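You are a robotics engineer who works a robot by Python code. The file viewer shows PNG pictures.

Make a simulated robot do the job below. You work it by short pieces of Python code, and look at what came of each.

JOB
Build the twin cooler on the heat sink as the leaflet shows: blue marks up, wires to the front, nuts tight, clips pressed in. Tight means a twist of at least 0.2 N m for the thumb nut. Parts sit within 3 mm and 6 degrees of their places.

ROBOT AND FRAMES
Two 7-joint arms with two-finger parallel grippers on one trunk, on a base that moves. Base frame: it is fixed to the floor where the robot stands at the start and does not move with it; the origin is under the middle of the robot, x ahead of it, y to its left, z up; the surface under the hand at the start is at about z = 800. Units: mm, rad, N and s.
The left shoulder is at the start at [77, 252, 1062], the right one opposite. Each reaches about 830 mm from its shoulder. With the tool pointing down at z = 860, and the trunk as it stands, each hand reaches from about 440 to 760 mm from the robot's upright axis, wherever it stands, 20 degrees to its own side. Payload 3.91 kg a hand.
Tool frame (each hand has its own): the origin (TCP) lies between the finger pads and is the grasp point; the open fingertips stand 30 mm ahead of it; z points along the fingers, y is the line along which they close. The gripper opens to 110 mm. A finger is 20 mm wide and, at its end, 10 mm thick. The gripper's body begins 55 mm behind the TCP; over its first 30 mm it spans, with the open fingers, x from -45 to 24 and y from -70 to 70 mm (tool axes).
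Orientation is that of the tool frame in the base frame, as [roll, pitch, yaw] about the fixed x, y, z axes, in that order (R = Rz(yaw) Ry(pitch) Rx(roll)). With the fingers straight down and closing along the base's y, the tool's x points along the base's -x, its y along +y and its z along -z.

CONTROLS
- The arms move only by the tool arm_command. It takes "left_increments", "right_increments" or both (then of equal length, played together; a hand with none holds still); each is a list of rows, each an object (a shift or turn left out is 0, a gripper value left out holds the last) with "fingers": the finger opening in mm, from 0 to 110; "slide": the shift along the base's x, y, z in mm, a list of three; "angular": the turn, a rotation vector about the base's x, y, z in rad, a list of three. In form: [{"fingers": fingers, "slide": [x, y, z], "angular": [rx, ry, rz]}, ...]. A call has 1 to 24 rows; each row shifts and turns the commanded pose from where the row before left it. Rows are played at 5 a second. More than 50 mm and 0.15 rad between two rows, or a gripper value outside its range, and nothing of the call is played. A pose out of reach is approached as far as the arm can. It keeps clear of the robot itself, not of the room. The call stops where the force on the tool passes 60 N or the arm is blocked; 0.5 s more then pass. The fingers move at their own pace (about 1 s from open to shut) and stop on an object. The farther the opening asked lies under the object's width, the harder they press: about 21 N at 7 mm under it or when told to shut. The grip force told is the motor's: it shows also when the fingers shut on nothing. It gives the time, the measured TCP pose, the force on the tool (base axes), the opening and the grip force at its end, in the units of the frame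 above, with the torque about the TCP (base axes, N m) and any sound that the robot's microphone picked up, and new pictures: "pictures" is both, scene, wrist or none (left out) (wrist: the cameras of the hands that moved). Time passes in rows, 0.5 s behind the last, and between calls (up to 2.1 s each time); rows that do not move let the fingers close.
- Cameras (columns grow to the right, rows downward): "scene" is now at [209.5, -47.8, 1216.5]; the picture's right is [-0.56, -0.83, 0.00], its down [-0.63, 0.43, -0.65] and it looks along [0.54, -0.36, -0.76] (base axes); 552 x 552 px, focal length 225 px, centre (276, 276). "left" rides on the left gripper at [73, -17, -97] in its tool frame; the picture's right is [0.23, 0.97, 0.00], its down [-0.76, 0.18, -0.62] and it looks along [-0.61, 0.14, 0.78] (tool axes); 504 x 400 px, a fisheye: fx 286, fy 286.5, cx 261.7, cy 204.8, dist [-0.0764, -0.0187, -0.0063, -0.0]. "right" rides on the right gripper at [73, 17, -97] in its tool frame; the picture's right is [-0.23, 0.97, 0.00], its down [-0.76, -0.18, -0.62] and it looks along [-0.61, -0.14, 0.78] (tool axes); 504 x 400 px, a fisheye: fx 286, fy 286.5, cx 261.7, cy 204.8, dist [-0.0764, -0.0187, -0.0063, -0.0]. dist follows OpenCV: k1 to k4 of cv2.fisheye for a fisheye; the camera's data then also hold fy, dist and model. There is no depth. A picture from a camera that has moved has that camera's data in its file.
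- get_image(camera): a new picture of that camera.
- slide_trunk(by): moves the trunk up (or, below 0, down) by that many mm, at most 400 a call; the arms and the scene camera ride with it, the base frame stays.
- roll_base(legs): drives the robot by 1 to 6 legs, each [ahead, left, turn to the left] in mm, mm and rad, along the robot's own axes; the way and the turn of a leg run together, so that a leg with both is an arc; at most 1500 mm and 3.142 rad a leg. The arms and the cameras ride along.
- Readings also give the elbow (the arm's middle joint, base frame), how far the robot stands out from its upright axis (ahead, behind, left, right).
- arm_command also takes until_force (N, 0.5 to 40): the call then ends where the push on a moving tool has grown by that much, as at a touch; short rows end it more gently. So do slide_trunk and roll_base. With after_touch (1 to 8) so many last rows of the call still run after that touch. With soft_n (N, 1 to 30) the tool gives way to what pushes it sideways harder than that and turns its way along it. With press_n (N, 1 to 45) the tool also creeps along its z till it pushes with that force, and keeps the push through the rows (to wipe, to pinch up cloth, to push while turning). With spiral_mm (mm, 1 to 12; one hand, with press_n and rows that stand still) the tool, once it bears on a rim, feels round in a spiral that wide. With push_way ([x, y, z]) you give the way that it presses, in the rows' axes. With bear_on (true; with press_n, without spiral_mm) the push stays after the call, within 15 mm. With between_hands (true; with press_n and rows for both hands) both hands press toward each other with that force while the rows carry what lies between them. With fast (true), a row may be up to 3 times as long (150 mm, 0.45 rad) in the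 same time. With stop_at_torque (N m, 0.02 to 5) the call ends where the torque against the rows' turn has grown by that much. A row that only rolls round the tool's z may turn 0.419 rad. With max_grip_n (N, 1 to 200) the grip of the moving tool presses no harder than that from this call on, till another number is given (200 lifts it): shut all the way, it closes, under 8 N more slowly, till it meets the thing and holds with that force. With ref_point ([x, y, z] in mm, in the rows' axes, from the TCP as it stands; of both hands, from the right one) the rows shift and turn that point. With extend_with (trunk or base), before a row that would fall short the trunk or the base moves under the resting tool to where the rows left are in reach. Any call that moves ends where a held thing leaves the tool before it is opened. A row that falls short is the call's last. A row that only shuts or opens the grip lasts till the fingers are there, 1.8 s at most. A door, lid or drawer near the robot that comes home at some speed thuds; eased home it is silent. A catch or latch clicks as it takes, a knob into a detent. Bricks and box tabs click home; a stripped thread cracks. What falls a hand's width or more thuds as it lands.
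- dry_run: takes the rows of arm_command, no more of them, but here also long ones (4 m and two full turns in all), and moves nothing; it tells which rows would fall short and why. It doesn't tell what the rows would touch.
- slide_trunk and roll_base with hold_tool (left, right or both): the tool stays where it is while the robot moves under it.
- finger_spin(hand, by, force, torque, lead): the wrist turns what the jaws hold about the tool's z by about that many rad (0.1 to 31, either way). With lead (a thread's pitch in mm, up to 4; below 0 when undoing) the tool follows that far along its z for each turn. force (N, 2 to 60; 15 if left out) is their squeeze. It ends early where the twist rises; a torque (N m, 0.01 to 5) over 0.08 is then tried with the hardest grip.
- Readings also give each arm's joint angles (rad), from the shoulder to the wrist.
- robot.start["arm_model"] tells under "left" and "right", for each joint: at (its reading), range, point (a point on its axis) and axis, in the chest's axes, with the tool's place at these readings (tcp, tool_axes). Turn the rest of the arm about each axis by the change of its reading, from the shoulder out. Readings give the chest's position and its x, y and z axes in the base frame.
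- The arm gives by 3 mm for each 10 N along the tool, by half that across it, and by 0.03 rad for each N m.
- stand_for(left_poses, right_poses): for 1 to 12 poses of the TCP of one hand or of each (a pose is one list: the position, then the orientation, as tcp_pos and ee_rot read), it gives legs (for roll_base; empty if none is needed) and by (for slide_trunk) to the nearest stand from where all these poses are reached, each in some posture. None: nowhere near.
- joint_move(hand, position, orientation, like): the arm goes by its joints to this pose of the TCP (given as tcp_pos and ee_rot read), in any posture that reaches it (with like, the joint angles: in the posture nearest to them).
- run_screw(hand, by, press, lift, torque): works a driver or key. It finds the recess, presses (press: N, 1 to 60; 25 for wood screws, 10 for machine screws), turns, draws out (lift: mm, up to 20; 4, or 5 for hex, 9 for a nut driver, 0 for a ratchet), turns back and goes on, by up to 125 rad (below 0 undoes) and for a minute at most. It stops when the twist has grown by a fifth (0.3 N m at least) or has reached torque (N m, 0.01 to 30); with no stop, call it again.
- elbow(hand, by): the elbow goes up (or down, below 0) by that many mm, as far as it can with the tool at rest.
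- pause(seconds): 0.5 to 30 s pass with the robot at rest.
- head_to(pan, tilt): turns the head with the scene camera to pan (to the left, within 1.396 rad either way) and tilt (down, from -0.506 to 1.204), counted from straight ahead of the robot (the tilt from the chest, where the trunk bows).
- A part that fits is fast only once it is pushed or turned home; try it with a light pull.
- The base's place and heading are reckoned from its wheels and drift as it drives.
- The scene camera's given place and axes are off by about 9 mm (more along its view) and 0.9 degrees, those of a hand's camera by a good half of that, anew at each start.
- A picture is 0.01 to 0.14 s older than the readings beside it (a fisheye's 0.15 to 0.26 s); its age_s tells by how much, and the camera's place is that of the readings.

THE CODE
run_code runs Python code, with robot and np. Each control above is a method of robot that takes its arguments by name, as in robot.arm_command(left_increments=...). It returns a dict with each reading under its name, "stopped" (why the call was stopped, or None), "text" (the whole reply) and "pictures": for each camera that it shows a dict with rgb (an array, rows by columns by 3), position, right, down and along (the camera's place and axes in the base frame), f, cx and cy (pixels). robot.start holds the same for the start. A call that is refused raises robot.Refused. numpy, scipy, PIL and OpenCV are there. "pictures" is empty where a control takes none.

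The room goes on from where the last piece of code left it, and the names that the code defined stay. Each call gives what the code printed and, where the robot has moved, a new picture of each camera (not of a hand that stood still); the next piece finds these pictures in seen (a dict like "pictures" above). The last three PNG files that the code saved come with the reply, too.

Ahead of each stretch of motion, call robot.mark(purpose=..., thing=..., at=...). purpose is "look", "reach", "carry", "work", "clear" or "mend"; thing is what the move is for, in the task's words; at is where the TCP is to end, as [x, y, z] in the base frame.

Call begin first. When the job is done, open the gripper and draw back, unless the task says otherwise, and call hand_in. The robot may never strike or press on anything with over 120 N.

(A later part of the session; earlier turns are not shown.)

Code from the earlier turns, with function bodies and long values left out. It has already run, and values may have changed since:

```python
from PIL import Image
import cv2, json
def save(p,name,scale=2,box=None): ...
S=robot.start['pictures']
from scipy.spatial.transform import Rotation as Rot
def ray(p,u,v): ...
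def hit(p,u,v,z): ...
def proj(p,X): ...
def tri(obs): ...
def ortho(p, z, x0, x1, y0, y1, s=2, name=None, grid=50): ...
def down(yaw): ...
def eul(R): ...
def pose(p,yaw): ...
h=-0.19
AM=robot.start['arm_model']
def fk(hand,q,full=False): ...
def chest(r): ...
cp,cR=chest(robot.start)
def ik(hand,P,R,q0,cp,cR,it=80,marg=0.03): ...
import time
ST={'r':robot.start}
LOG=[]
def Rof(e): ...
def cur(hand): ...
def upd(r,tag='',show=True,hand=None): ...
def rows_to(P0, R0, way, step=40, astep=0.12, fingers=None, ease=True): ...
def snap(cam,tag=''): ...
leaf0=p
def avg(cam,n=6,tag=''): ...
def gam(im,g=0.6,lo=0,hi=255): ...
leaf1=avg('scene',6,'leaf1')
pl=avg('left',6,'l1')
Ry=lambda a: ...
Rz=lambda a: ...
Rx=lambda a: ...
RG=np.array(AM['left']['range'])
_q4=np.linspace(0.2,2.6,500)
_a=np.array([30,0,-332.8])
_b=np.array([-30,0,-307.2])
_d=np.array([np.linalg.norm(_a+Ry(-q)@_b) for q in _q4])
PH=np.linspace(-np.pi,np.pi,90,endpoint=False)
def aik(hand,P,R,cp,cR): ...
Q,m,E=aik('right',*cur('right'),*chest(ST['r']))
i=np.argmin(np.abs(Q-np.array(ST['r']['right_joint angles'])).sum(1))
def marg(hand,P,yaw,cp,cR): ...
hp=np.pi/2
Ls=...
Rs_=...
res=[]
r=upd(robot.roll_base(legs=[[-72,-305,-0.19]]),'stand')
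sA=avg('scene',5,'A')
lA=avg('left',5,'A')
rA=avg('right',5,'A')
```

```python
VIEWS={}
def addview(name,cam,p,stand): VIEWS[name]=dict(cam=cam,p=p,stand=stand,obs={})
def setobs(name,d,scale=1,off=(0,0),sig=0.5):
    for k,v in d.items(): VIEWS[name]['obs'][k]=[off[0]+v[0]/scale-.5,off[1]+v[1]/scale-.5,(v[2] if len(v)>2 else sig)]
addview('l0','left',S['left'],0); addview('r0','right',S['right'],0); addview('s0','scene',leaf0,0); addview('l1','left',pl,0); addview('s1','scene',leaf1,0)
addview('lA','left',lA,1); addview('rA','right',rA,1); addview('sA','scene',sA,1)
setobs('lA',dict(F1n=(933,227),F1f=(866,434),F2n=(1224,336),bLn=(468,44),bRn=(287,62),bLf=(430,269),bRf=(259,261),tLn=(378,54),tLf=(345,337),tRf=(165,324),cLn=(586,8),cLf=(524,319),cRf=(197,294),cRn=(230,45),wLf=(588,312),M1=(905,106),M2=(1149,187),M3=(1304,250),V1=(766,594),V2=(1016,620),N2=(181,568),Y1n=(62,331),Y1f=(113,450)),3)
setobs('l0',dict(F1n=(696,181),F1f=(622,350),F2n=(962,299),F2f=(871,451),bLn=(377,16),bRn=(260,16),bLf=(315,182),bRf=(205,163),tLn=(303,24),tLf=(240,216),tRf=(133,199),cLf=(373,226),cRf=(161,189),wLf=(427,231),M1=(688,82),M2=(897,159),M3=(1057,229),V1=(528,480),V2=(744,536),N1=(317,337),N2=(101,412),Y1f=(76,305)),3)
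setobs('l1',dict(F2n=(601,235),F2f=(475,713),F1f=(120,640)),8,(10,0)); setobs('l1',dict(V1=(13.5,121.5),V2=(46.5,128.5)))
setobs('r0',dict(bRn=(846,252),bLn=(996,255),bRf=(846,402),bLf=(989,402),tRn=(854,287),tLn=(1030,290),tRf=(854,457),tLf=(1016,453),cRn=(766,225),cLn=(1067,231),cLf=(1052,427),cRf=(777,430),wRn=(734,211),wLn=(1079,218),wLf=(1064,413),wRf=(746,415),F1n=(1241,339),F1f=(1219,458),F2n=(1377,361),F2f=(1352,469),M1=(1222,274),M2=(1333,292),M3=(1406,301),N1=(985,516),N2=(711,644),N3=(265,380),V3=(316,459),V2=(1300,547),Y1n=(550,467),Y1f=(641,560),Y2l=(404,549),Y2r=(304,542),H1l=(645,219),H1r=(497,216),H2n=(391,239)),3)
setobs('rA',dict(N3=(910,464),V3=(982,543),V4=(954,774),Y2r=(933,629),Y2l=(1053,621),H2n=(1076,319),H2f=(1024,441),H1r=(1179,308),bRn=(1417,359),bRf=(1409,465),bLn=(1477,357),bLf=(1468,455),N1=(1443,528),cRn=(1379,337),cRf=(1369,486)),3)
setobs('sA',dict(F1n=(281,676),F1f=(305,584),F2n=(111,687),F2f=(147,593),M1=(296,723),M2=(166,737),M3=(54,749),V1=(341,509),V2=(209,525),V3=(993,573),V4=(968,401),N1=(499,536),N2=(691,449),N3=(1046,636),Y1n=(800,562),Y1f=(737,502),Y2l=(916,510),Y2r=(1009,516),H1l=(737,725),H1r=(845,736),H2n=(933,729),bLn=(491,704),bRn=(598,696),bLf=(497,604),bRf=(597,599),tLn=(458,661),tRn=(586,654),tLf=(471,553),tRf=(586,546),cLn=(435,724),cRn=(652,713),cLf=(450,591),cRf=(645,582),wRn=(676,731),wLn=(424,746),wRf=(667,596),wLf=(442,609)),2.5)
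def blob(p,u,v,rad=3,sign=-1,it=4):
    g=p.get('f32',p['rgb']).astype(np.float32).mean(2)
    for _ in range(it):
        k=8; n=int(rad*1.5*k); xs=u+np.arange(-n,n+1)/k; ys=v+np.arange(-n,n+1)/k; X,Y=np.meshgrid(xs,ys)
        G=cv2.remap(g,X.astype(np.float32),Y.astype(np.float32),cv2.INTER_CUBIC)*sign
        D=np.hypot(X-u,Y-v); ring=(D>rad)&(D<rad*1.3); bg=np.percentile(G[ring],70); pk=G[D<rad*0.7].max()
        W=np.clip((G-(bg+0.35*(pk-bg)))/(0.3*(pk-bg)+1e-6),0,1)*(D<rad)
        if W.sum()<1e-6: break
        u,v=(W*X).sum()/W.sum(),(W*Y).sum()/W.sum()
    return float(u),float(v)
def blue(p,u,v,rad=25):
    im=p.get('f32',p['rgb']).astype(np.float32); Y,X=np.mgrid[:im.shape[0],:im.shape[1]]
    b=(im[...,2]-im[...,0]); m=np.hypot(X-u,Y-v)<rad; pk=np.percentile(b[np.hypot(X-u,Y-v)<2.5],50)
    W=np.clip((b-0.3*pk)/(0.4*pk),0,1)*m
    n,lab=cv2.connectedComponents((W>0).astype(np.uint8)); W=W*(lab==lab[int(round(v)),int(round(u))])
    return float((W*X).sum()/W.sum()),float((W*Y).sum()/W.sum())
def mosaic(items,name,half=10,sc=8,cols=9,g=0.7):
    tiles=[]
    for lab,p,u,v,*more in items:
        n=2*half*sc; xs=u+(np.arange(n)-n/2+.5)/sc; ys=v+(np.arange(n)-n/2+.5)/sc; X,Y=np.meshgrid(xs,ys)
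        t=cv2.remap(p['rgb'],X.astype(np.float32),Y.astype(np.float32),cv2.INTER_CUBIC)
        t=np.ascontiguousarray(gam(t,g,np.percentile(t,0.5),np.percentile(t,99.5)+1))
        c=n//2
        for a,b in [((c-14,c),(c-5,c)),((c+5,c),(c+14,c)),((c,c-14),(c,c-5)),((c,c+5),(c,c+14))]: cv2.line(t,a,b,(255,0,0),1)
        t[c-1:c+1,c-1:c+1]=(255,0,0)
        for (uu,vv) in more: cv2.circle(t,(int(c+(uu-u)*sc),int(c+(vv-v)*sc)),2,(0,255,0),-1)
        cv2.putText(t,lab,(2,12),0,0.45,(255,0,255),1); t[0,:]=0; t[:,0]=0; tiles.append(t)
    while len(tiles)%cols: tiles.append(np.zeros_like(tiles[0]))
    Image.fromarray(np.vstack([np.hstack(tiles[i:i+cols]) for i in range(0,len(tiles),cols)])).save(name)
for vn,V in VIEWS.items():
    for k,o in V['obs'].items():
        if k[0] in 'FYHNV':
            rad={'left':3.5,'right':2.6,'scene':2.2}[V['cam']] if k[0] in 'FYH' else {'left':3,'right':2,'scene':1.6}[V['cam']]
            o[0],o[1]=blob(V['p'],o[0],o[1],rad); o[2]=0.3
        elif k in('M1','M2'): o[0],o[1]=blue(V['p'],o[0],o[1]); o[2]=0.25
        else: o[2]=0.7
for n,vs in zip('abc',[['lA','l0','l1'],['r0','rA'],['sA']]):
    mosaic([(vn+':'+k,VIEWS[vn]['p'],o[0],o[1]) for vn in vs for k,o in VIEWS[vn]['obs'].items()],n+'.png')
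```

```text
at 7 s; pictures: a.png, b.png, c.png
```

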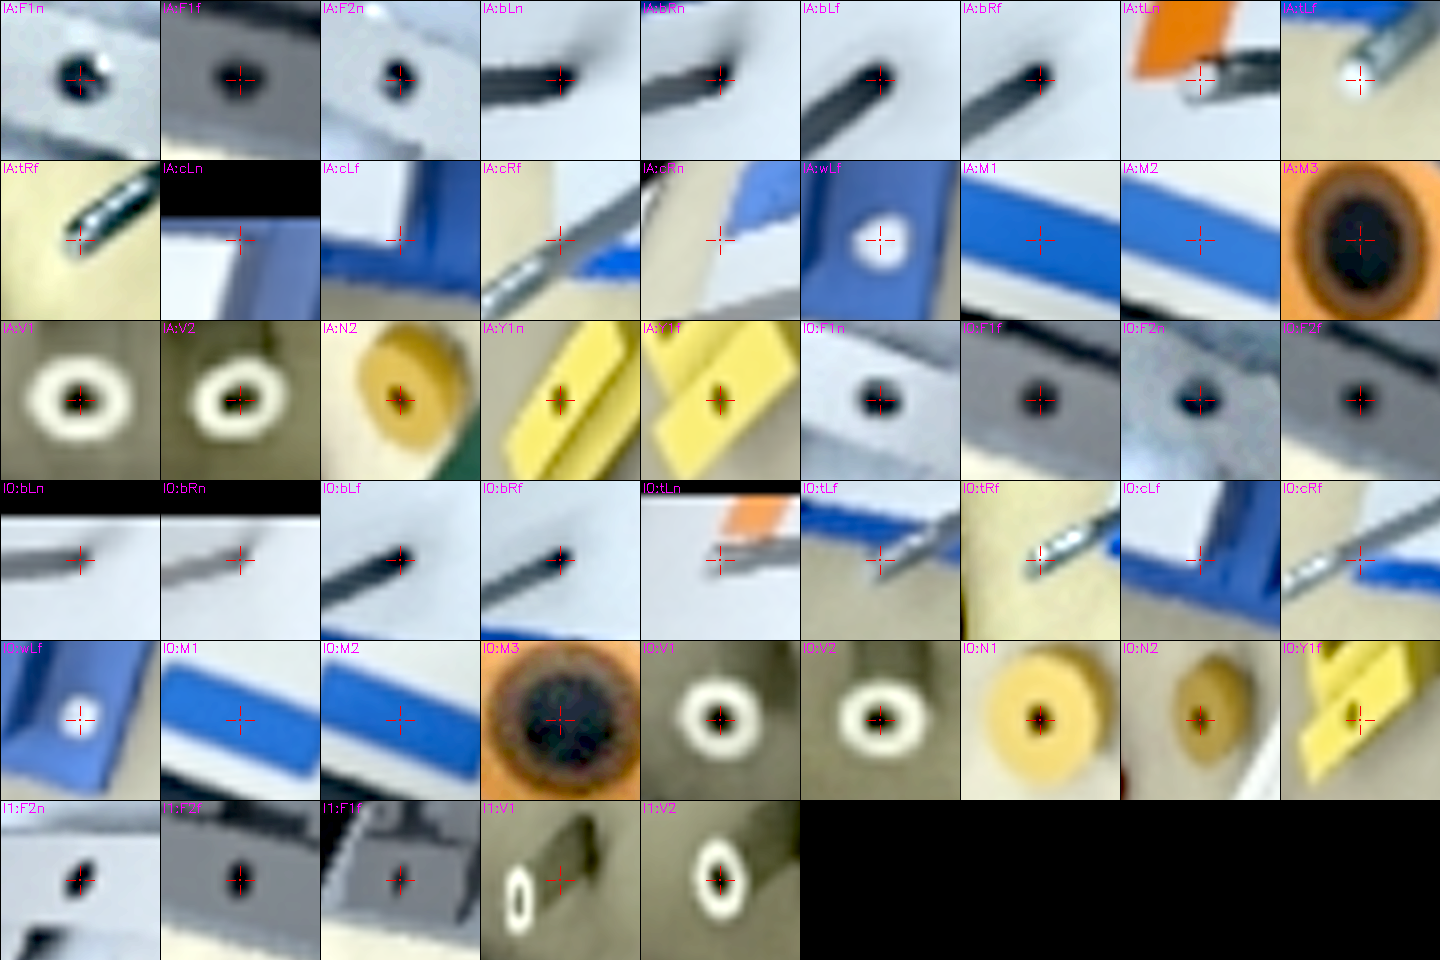

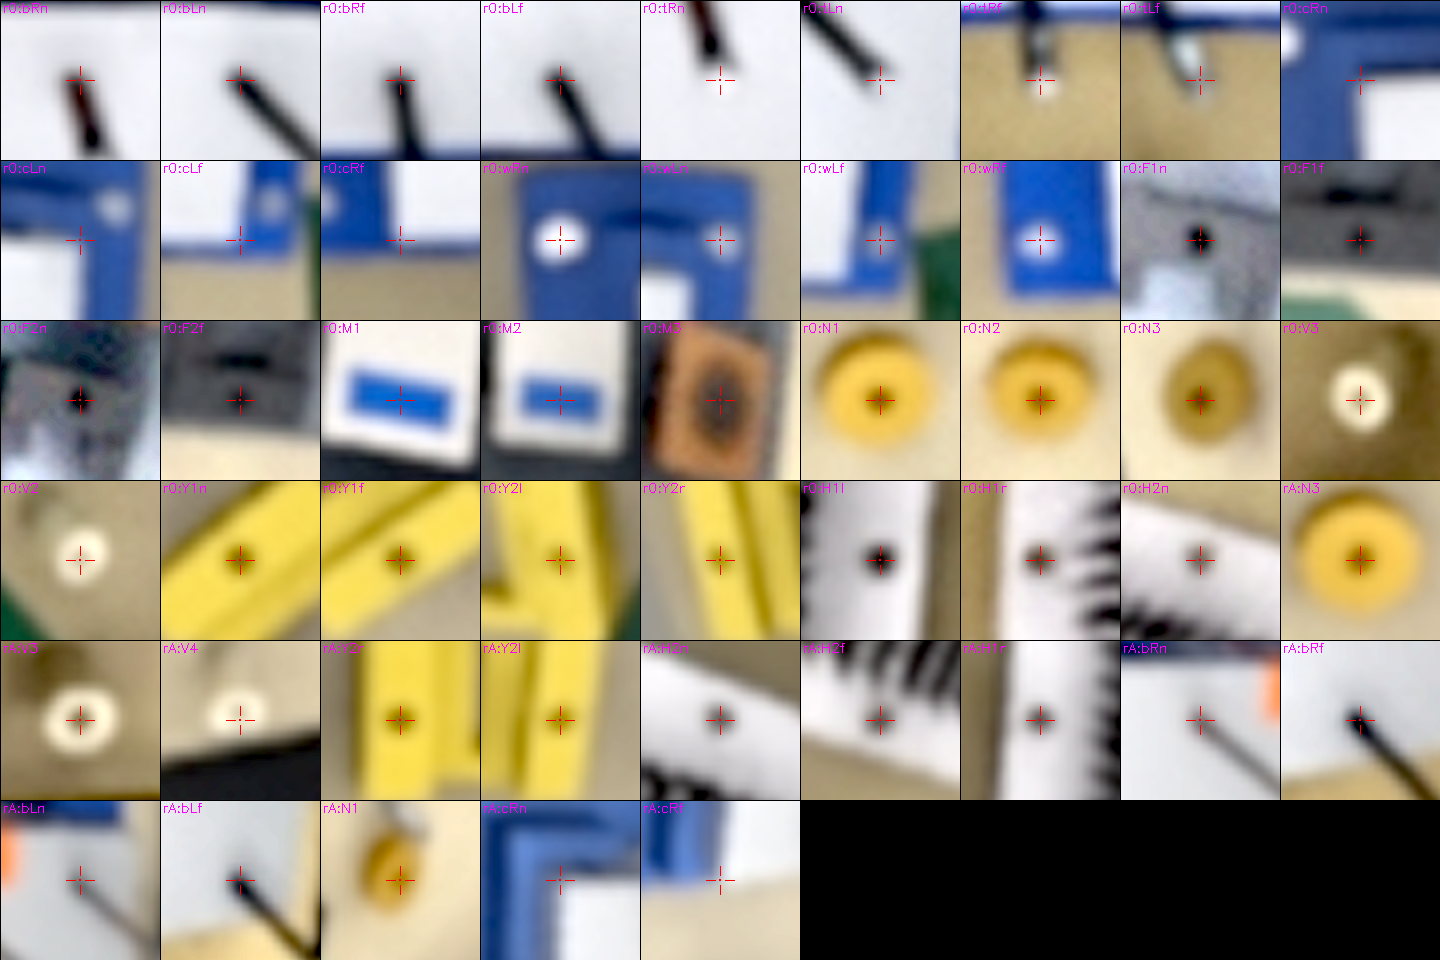

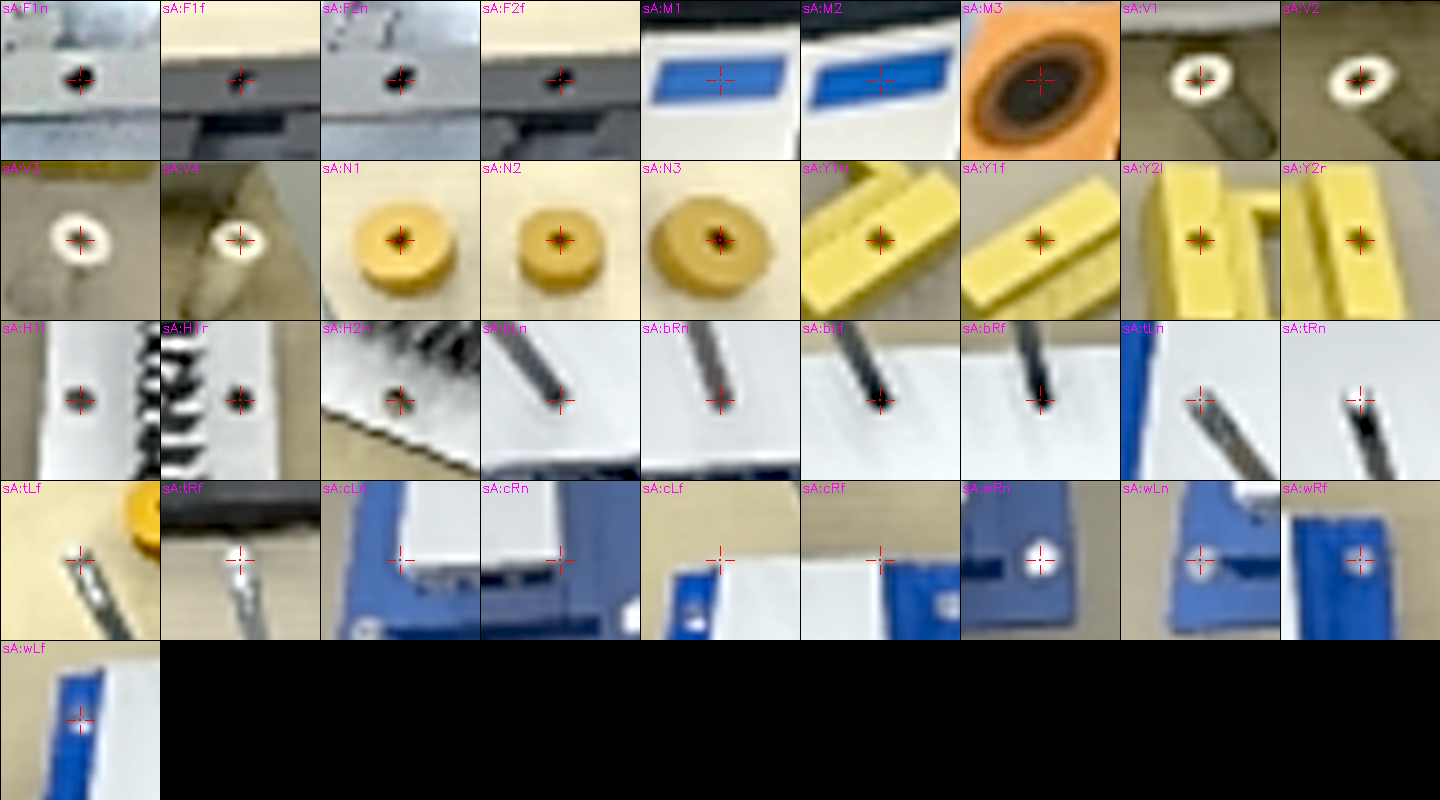

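```python
from scipy.optimize import least_squares
del VIEWS['l1']['obs']['V1']; del VIEWS['l0']['obs']['Y1f']; del VIEWS['l0']['obs']['cRf']; del VIEWS['lA']['obs']['cRf']
CAMS=['left','right','scene']
CAL={c:np.zeros(9) for c in CAMS}; STD={0:np.zeros(3),1:np.zeros(3)}; REF=[1]; PTS={}; VN={}
def cal(p,cam,c=None,std=None,vn=None):
    c=CAL[cam] if c is None else c
    q=dict(p); B=np.array([p['right'],p['down'],p['along']]).T
    U,_,Vt=np.linalg.svd(B); B=U@Vt
    pos=np.array(p['position'])+B@c[:3]; B=B@Rot.from_rotvec(c[3:6]).as_matrix()
    if vn is not None:
        pos=pos+vn[:3]; B=Rot.from_rotvec(vn[3:]).as_matrix()@B
    if std is not None:
        Rr_=Rot.from_rotvec([0,0,std[2]]).as_matrix(); pos=Rr_@pos+np.array([std[0],std[1],0]); B=Rr_@B
    q['position']=pos; q['right'],q['down'],q['along']=B.T
    q['f']=p['f']*(1+c[6]); 
    if 'fy' in p: q['fy']=p['fy']*(1+c[6])
    q['cx']=p['cx']+c[7]; q['cy']=p['cy']+c[8]
    return q
def cv(vn):
    V=VIEWS[vn]; return cal(V['p'],V['cam'],None,STD[V['stand']],VN.get(vn))
EXTRA=[]  # extra residual functions f(PTS)
def BA(verbose=True,thr=1.2):
    names=sorted({k for V in VIEWS.values() for k in V['obs']}); names=[k for k in names if sum(k in V['obs'] for V in VIEWS.values())>=2]
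    for k in names:
        if k not in PTS: PTS[k]=tri([(cv(vn),*V['obs'][k][:2]) for vn,V in VIEWS.items() if k in V['obs']])[0]
    vns=list(VIEWS); sts=[s for s in STD if s not in REF]; idx={k:i for i,k in enumerate(names)}
    x0=np.r_[np.concatenate([CAL[c] for c in CAMS]),np.concatenate([STD[s] for s in sts]),np.concatenate([VN.get(v,np.zeros(6)) for v in vns]),np.concatenate([PTS[k] for k in names])]
    o1=27; o2=o1+3*len(sts); o3=o2+6*len(vns)
    sg=np.r_[[3,3,3,.006,.006,.006,.003,1,1]*2,[5,5,8,.01,.01,.01,.003,1,1],[8,8,.015]*len(sts),[.25,.25,.25,.0007,.0007,.0007]*len(vns)]
    pre={}
    for vn in vns:
        ks=[k for k in VIEWS[vn]['obs'] if k in idx]; pre[vn]=(ks,np.array([idx[k] for k in ks],int),np.array([VIEWS[vn]['obs'][k] for k in ks]).reshape(-1,3))
    def res(x,split=False):
        Pn=x[o3:].reshape(-1,3); out=[x[:o3]/sg]; d={}
        for j,vn in enumerate(vns):
            V=VIEWS[vn]; ks,ii,ob=pre[vn]
            if not len(ks): continue
            ci=CAMS.index(V['cam']); s=V['stand']; st=x[o1+3*sts.index(s):][:3] if s in sts else None
            q=cal(V['p'],V['cam'],x[9*ci:9*ci+9],st,x[o2+6*j:o2+6*j+6]); e=proj(q,Pn[ii])-ob[:,:2]; d[vn]=(ks,e)
            e=(e/ob[:,2:]).ravel(); out.append(np.sign(e)*np.sqrt(2*4*(np.sqrt(1+e*e/4)-1)))
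        D={k:Pn[i] for k,i in idx.items()}
        for f in EXTRA: out.append(np.atleast_1d(f(D)))
        return d if split else np.concatenate(out)
    so=least_squares(res,x0,x_scale=np.r_[sg,np.ones(3*len(names))],method='lm',max_nfev=4000); x=so.x
    for i,c in enumerate(CAMS): CAL[c]=x[9*i:9*i+9]
    for i,s in enumerate(sts): STD[s]=x[o1+3*i:o1+3*i+3]
    for j,vn in enumerate(vns): VN[vn]=x[o2+6*j:o2+6*j+6]
    for k,i in idx.items(): PTS[k]=x[o3+3*i:o3+3*i+3]
    C=np.linalg.inv(so.jac.T@so.jac); sd=np.sqrt(np.diag(C))
    if verbose:
        print('cost',round(so.cost*2,1),'dof',len(so.fun)-len(x))
        for i,c in enumerate(CAMS): print(c,np.round(CAL[c][:3],2).tolist(),'mrad',np.round(CAL[c][3:7]*1e3,1).tolist(),CAL[c][7:].round(1).tolist(),'sd',sd[9*i:9*i+3].round(2).tolist())
        print({s:np.round(STD[s],4).tolist() for s in sts})
        for vn,(ks,e) in res(x,True).items(): print(vn,'rms',round(float(np.sqrt((e**2).mean())),2),'vn',np.round(VN[vn][:3],2).tolist(),[(k,np.round(a,1).tolist()) for k,a in zip(ks,e) if np.hypot(*a)>thr])
    return {k:sd[o3+3*i:o3+3*i+3] for k,i in idx.items()}
def studs_c(D):
    o=[]
    for k in ['Ln','Lf','Rn','Rf']:
        o+=list((D['t'+k]-D['b'+k])[:2]/0.15)+[(D['t'+k][2]-D['tLf'][2])/0.1,(D['b'+k][2]-D['bLf'][2])/0.1,(D['c'+k][2]-D['bLf'][2])/0.1]
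    o+=list((D['bLf']-D['bLn']-D['bRf']+D['bRn'])[:2]/0.1); a=D['bLf']-D['bLn']; b=D['bLn']-D['bRn']; o.append(a@b/80/0.1)
    for k in ['F1f','F2n','F2f']: o.append((D[k][2]-D['F1n'][2])/0.1)
    o.append((D['M1'][2]-D['M2'][2])/0.1)
    for k in ['V2','V3','V4']: o.append((D[k][2]-D['V1'][2])/0.2)
    for k in ['N2','N3']: o.append((D[k][2]-D['N1'][2])/0.2)
    for k in ['Y1f','Y2l','Y2r']: o.append((D[k][2]-D['Y1n'][2])/0.2)
    for k in ['H1r','H2n']: o.append((D[k][2]-D['H1l'][2])/0.2)
    L=np.linalg.norm(a)
    for u,v in [('F1n','F1f'),('F2n','F2f'),('Y1n','Y1f'),('Y2l','Y2r'),('H1l','H1r')]: o.append((np.linalg.norm(D[u]-D[v])-L)/0.2)
    return np.array(o)
EXTRA.append(studs_c)
t=time.time(); sd=BA(); print(time.time()-t)
for k in sd: print(k,PTS[k],sd[k])
print(np.linalg.norm(PTS['bLf']-PTS['bLn']),np.linalg.norm(PTS['bLf']-PTS['bRf']))
```

```text
cost 77.5 dof 195
left [-2.88, -0.78, 7.44] mrad [-0.7, -6.3, -2.5, 2.3] [0.9, 0.2] sd [2.09, 2.1, 2.21]
right [0.93, 0.18, -7.12] mrad [11.2, -1.2, 9.3, -1.8] [0.4, 0.1] sd [2.09, 2.1, 2.21]
scene [0.01, 1.38, -6.45] mrad [-0.7, 12.6, -21.5, 0.1] [-0.7, 0.1] sd [2.31, 2.27, 2.52]
{0: [-3.8323, -7.4127, 0.0042]}
l0 rms 0.26 vn [0.08, -0.03, -0.09] []
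r0 rms 0.24 vn [-0.05, 0.01, 0.04] []
l1 rms 0.08 vn [-0.03, 0.02, 0.01] []
lA rms 0.26 vn [-0.02, 0.0, 0.04] []
rA rms 0.32 vn [0.03, 0.0, 0.0] []
sA rms 0.22 vn [-0.01, 0.0, 0.0] []
0.8148589134216309
F1f [ 430.7 -130.4  820.3] [2.3 2.2 2.3]
F1n [ 350.4 -114.3  820.3] [2.2 2.1 2.3]
F2f [454.4 -13.1 820.3] [2.3 2.2 2.3]
F2n [374.2   3.4 820.3] [2.3 2.2 2.3]
H1l [ 227.  -433.8  806.3] [2.3 2.1 2.4]
H1r [ 197.8 -510.2  806.2] [2.3 2.1 2.4]
H2n [ 185.2 -576.4  806.3] [2.3 2.1 2.4]
M1 [ 307.3 -126.4  821.5] [2.2 2.1 2.4]
M2 [321.8 -39.4 821.5] [2.3 2.2 2.4]
M3 [329.1  31.3 823.7] [2.4 2.6 3.1]
N1 [ 445.1 -288.2  815. ] [2.4 2.1 2.4]
N2 [ 502.2 -475.4  815. ] [2.5 2.2 2.4]
N3 [ 231.  -697.3  815. ] [2.4 2.2 2.4]
V1 [ 499.1 -165.   828. ] [2.3 2.2 2.4]
V2 [507.8 -60.4 828. ] [2.3 2.2 2.4]
V3 [ 291.7 -674.5  828. ] [2.4 2.2 2.4]
V4 [ 484.2 -752.   828. ] [2.8 2.5 2.4]
Y1f [ 423.4 -496.   821.2] [2.4 2.2 2.5]
Y1n [ 347.8 -527.3  821.2] [2.3 2.2 2.5]
Y2l [ 374.4 -647.1  821.2] [2.5 2.3 2.5]
Y2r [ 346.9 -724.1  821.2] [2.5 2.3 2.5]
bLf [ 359.  -280.9  837.9] [2.2 2.1 2.4]
bLn [ 278.7 -264.7  837.9] [2.2 2.1 2.4]
bRf [ 344.  -355.1  837.9] [2.2 2.1 2.4]
bRn [ 263.8 -338.9  837.9] [2.2 2.1 2.4]
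cLf [ 380.3 -247.5  837.9] [2.3 2.1 2.4]
cLn [ 271.7 -225.5  837.9] [2.3 2.1 2.4]
cRf [ 350.7 -394.1  837.9] [2.4 2.2 2.4]
cRn [ 241.1 -372.3  837.9] [2.3 2.1 2.4]
tLf [ 359.  -280.9  900.5] [2.2 2.1 2.3]
tLn [ 278.8 -264.7  900.5] [2.2 2.1 2.3]
tRf [ 344.  -355.1  900.5] [2.2 2.1 2.3]
tRn [ 263.8 -338.9  900.5] [2.2 2.1 2.3]
wLf [ 388.2 -232.   809.5] [2.4 2.2 2.9]
wLn [ 269.1 -210.3  815.6] [3.7 3.6 8.8]
wRf [ 350.1 -411.4  812.3] [5.3 2.7 9.5]
wRn [ 235.3 -388.1  806.6] [3.3 2.4 9.4]
81.86251872441132 75.70544530206621
at 7 s; pictures: none, as the robot has not moved
```

```python
HB=float(np.arctan2(*(PTS['bLf']-PTS['bLn']+PTS['bRf']-PTS['bRn'])[[1,0]])); print('sink heading',HB)
def orth(p,c,z,yaw,hu,hv,s=8,g=None,grid=10,name=None,marks=()):
    # local view: up = yaw direction; labels in mm about c
    us=np.arange(hu,-hu,-1/s)-.5/s; vs=np.arange(hv,-hv,-1/s)-.5/s; U,V=np.meshgrid(us,vs,indexing='ij'); cs,sn=np.cos(yaw),np.sin(yaw)
    X=np.stack([c[0]+U*cs-V*sn,c[1]+U*sn+V*cs,np.full_like(U,z)],-1); uv=proj(p,X).astype(np.float32)
    im=cv2.remap(p.get('f32',p['rgb']),uv[...,0],uv[...,1],cv2.INTER_CUBIC)
    im=gam(im,*g) if g else np.clip(im,0,255).astype(np.uint8); im=np.ascontiguousarray(im)
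    if grid:
        for u in np.arange(-(hu//grid)*grid,hu,grid):
            r_=int(round((hu-u)*s)); cv2.putText(im,str(int(u)),(2,r_+4),0,0.4,(255,0,0),1)
            for v in np.arange(-(hv//grid)*grid,hv,grid):
                c_=int(round((hv-v)*s)); cv2.drawMarker(im,(c_,r_),(255,60,60),cv2.MARKER_CROSS,9 if (u==0 or v==0) else 3,1)
        for v in np.arange(-(hv//grid)*grid,hv,grid): cv2.putText(im,str(int(v)),(int(round((hv-v)*s))-8,12),0,0.4,(255,0,0),1)
    for m_ in marks:
        d=np.array(m_[:2])-np.array(c[:2]); u=d[0]*cs+d[1]*sn; v=-d[0]*sn+d[1]*cs
        cv2.circle(im,(int(round((hv-v)*s)),int(round((hu-u)*s))),int(round((m_[2] if len(m_)==3 and m_[2]<100 else .3)*s)),(0,255,0),1)
    if name: Image.fromarray(im).save(name)
    return im
def mid(a,b): return (PTS[a]+PTS[b])/2
def ang(a,b): d=PTS[b]-PTS[a]; return float(np.arctan2(d[1],d[0]))
c=mid('F1n','F1f'); y=ang('F1n','F1f'); print(c,y)
Image.fromarray(np.hstack([orth(cv(v),c,820.3,y,62,40,7,(0.8,10,120)) for v in ['lA','l0','sA']])).save('a.png')
save(gam(sA['rgb'],0.7,5,200),'b.png',9,(0,220,170,335))
a=gam(lA['f32'],0.8,0,160); Image.fromarray(np.hstack([cv2.resize(a[110:250,50:175],None,fx=6,fy=6,interpolation=cv2.INTER_CUBIC),cv2.resize(a[160:300,350:475],None,fx=6,fy=6,interpolation=cv2.INTER_CUBIC)])).save('c.png')
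```

```text
sink heading -0.19909886578148273
[ 390.5 -122.3  820.3] -0.19810466968691617
at 7 s; pictures: a.png, b.png, c.png
```

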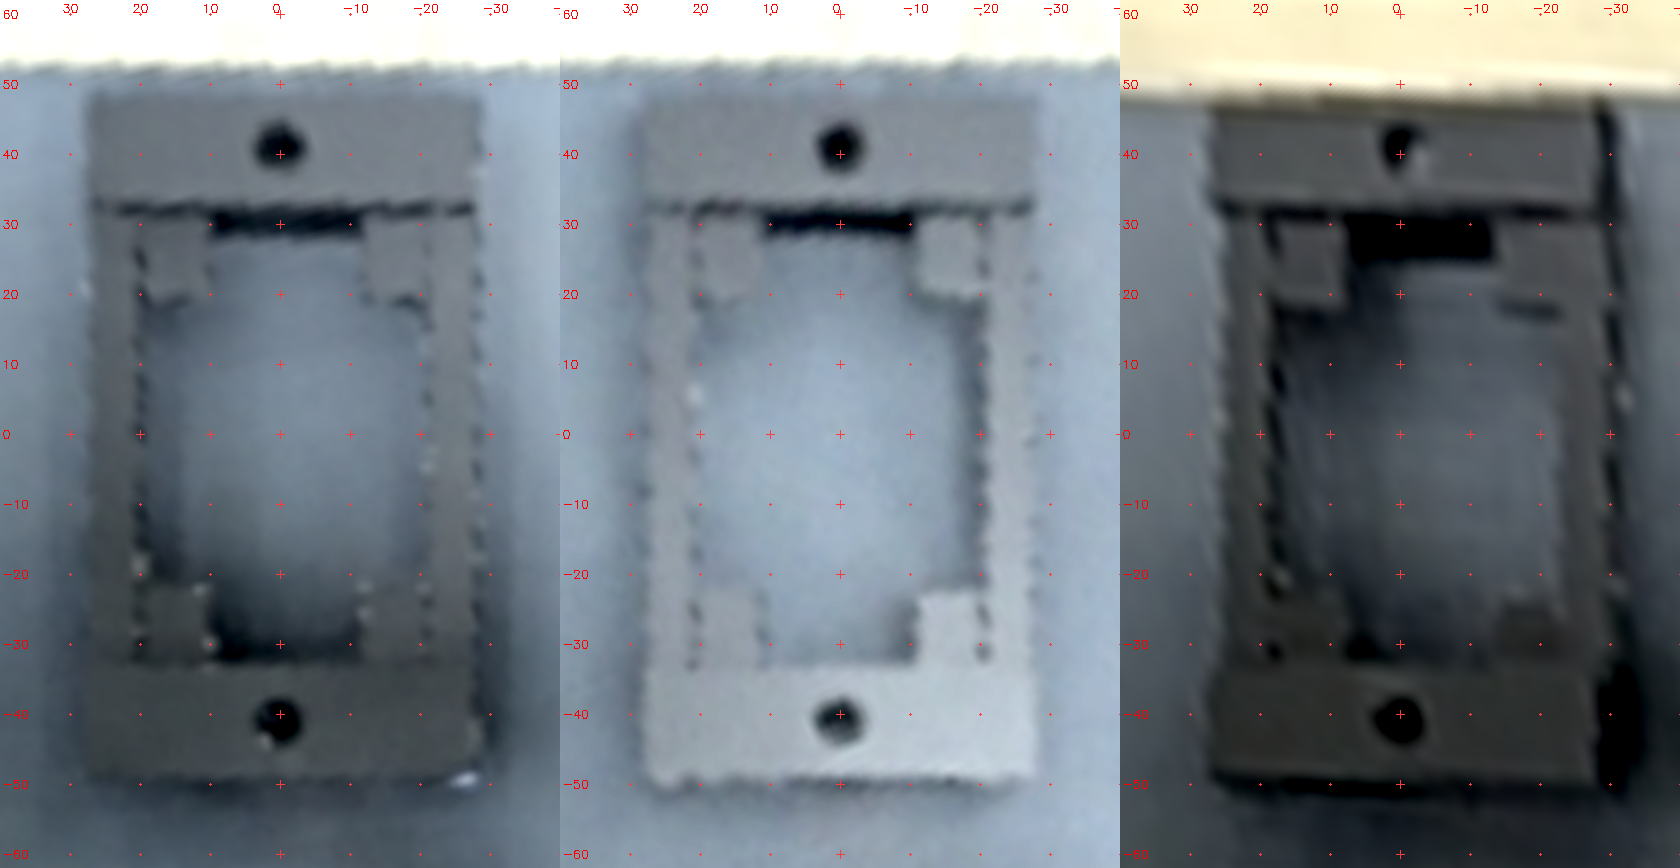

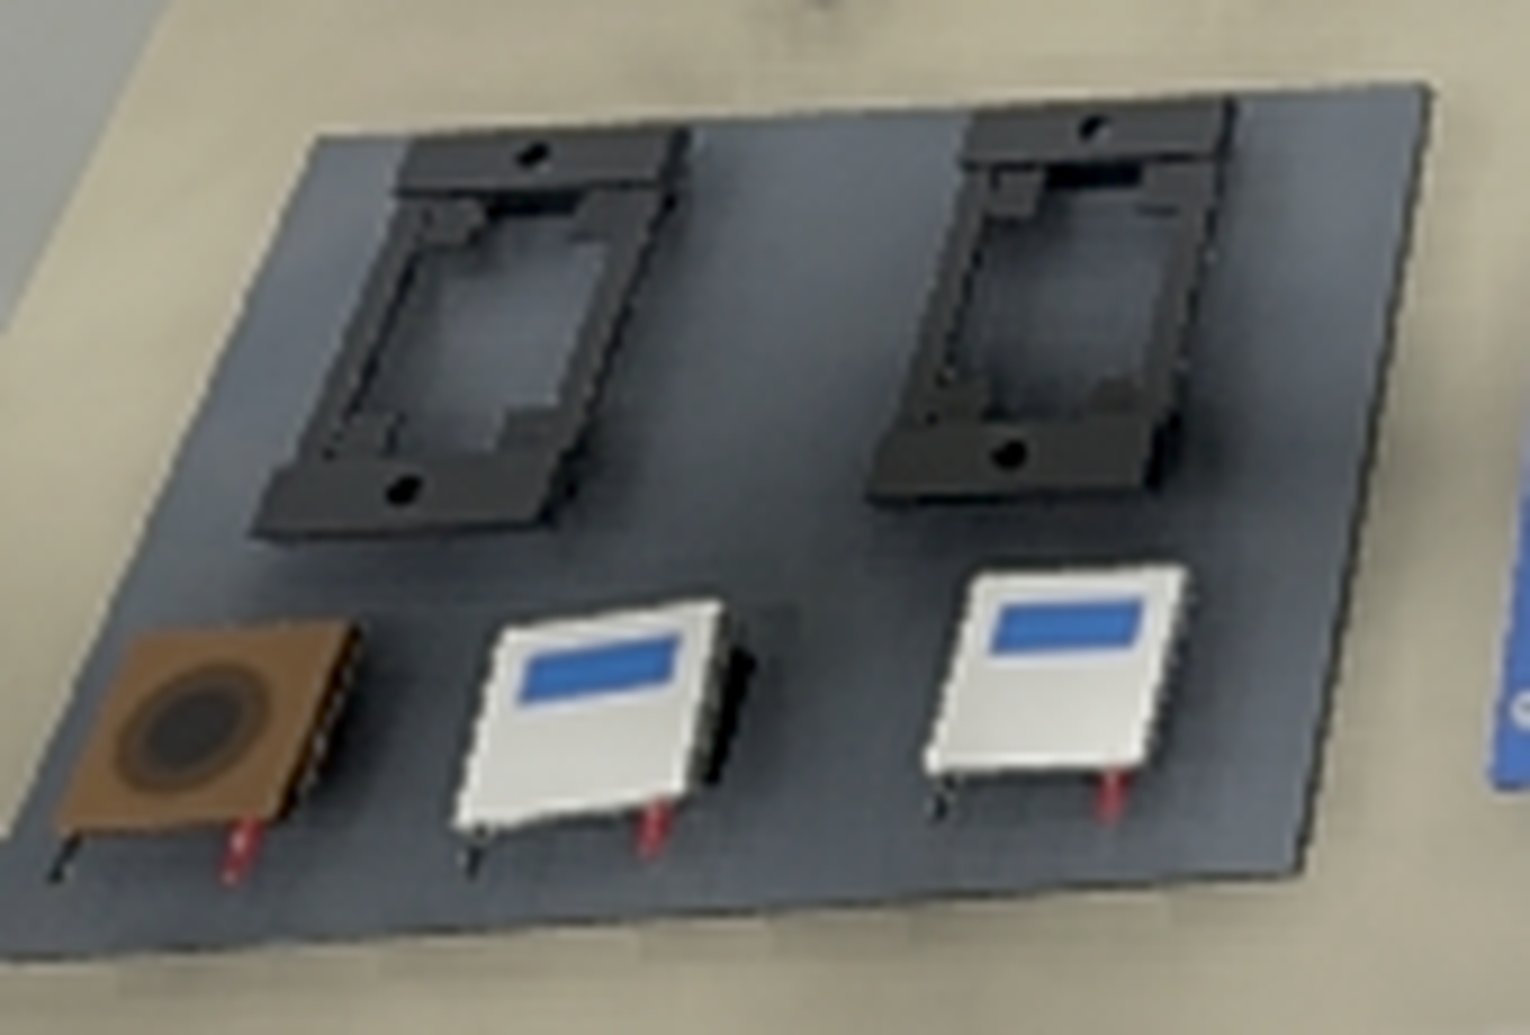

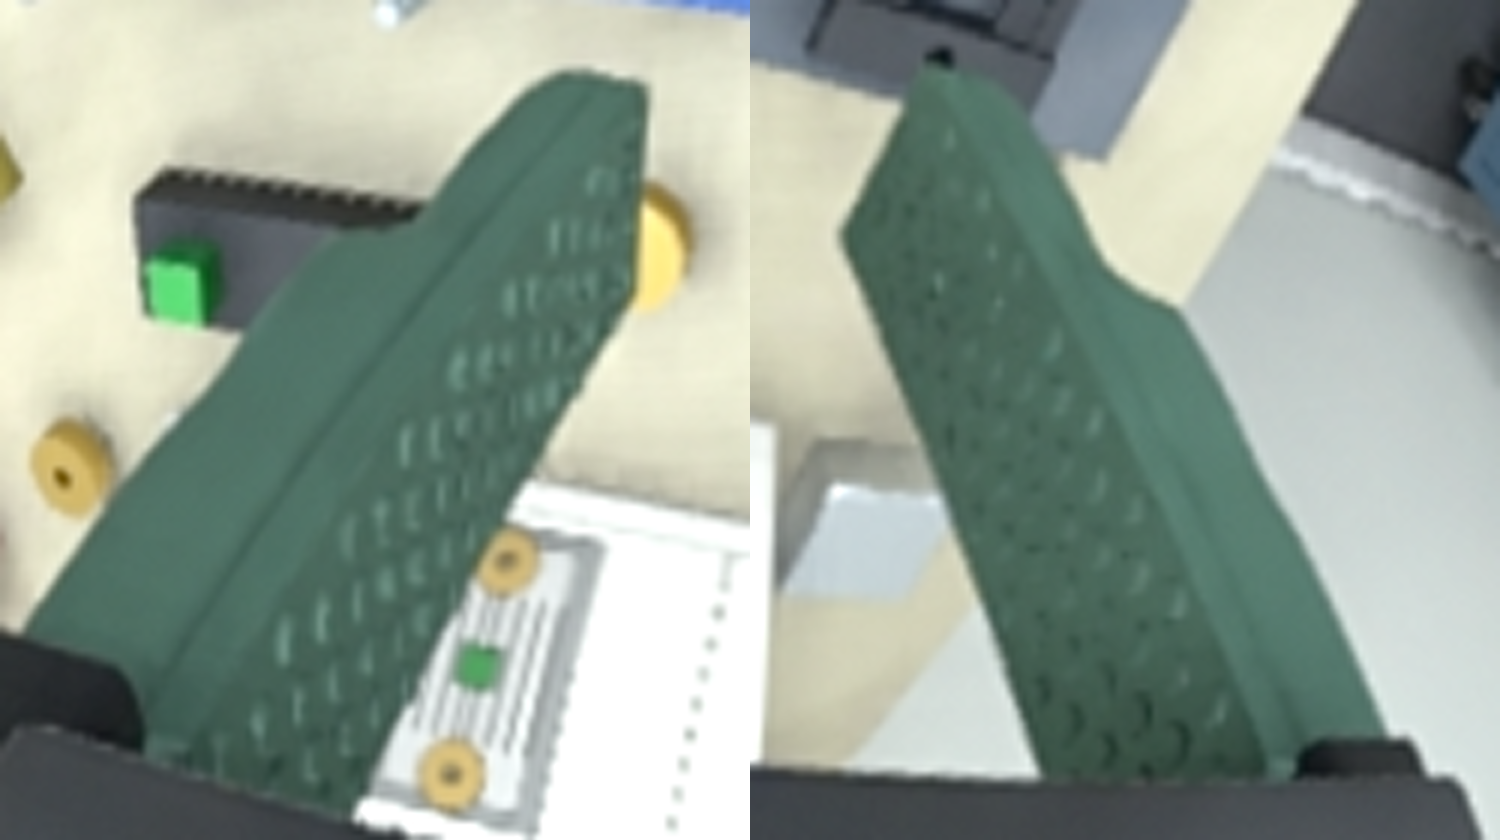

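```python
MOUNT={}
for hd in ['left','right']:
    Ps=[];Bs=[]
    for L_ in LOG:
        if L_['cam']==hd:
            P=np.array(L_['r'][hd+'_tcp_pos']); R=Rof(L_['r'][hd+'_ee_rot']); p=L_['p']
            Ps.append(R.T@(np.array(p['position'])-P)); Bs.append(R.T@np.array([p['right'],p['down'],p['along']]).T)
    print(hd,np.round(Ps,2).tolist()); B=np.mean(Bs,0); print(np.round(B.T,4).tolist())
    MOUNT[hd]=(np.mean(Ps,0),B)
def toolcam(hd,p,c=None):
    q=dict(p); q['position']=MOUNT[hd][0]; q['right'],q['down'],q['along']=MOUNT[hd][1].T
    return cal(q,hd,c)
def hitp(p,u,v,ax,val):
    d=ray(p,u,v); o=np.array(p['position']); return o+d*(val-o[ax])/d[ax]
for c in [np.zeros(9),None]:
    tc=toolcam('left',lA,c); print(tc['position'])
    for u,v,y in [(364.8,198.3,55.2),(378.2,170.8,55.2),(157.7,123.7,-55.2),(155.5,159,-55.2)]:
        print(hitp(tc,u,v,1,y),hitp(tc,u,v,2,30))
a=gam(rA['f32'],0.8,0,200); Image.fromarray(np.hstack([cv2.resize(a[170:310,70:195],None,fx=6,fy=6,interpolation=cv2.INTER_CUBIC),cv2.resize(gam(S['right']['rgb'],0.8,0,200)[120:260,340:465],None,fx=6,fy=6,interpolation=cv2.INTER_CUBIC)])).save('a.png')
# side view of the fingers: rectify onto the planes y=+-55.2 and x=10
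def planeview(p,O,A,B,ha,hb,s=8,g=(0.8,0,180)):
    a_=np.arange(ha[0],ha[1],1/s)+.5/s; b_=np.arange(hb[0],hb[1],1/s)+.5/s; Bq,Aq=np.meshgrid(b_,a_,indexing='ij')
    X=np.array(O,float)+Aq[...,None]*np.array(A,float)+Bq[...,None]*np.array(B,float); uv=proj(p,X).astype(np.float32)
    im=np.ascontiguousarray(gam(cv2.remap(p.get('f32',p['rgb']),uv[...,0],uv[...,1],cv2.INTER_CUBIC),*g))
    for a in np.arange(np.ceil(ha[0]/10)*10,ha[1],10):
        cv2.putText(im,str(int(a)),(int((a-ha[0])*s)-8,12),0,0.4,(255,0,0),1)
        for b in np.arange(np.ceil(hb[0]/10)*10,hb[1],10):
            cv2.drawMarker(im,(int((a-ha[0])*s),int((b-hb[0])*s)),(255,60,60),cv2.MARKER_CROSS,7,1); cv2.putText(im,str(int(b)),(2,int((b-hb[0])*s)+4),0,0.4,(255,0,0),1)
    return im
tc=toolcam('left',lA)
Image.fromarray(np.hstack([planeview(tc,[0,55.2,0],[1,0,0],[0,0,1],(-22,22),(-55,42)),planeview(tc,[0,-55.2,0],[1,0,0],[0,0,1],(-22,22),(-55,42)),planeview(tc,[10,0,0],[0,1,0],[0,0,1],(45,85),(-55,42)),planeview(tc,[10,0,0],[0,1,0],[0,0,1],(-85,-45),(-55,42))])).save('b.png')
```

```text
left [[71.61, -19.81, -96.29], [73.0, -18.02, -96.98]]
[[0.2282, 0.9736, -0.0005], [-0.7616, 0.1781, -0.6231], [-0.6066, 0.1426, 0.7822]]
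right [[72.5, 17.93, -96.06]]
[[-0.2292, 0.9733, 0.0017], [-0.7617, -0.1783, -0.6229], [-0.606, -0.1441, 0.7822]]
[ 72.3 -18.9 -96.6]
[-0.6 55.2 19.3] [-7.3 62.1 30. ]
[17.2 55.2 19.7] [12.4 61.8 30. ]
[ 17.  -55.2  20.5] [ 12.6 -58.1  30. ]
[ -2.1 -55.2  20.1] [ -8.4 -58.3  30. ]
[ 67.7 -20.8 -90.3]
[-9.1 55.2 31.4] [-8.2 54.3 30. ]
[ 9.5 55.2 31.8] [10.4 54.1 30. ]
[ 16.8 -55.2  16.9] [ 10.6 -59.4  30. ]
[ -0.6 -55.2  16.3] [ -9.4 -59.6  30. ]
at 7 s; pictures: a.png, b.png
```

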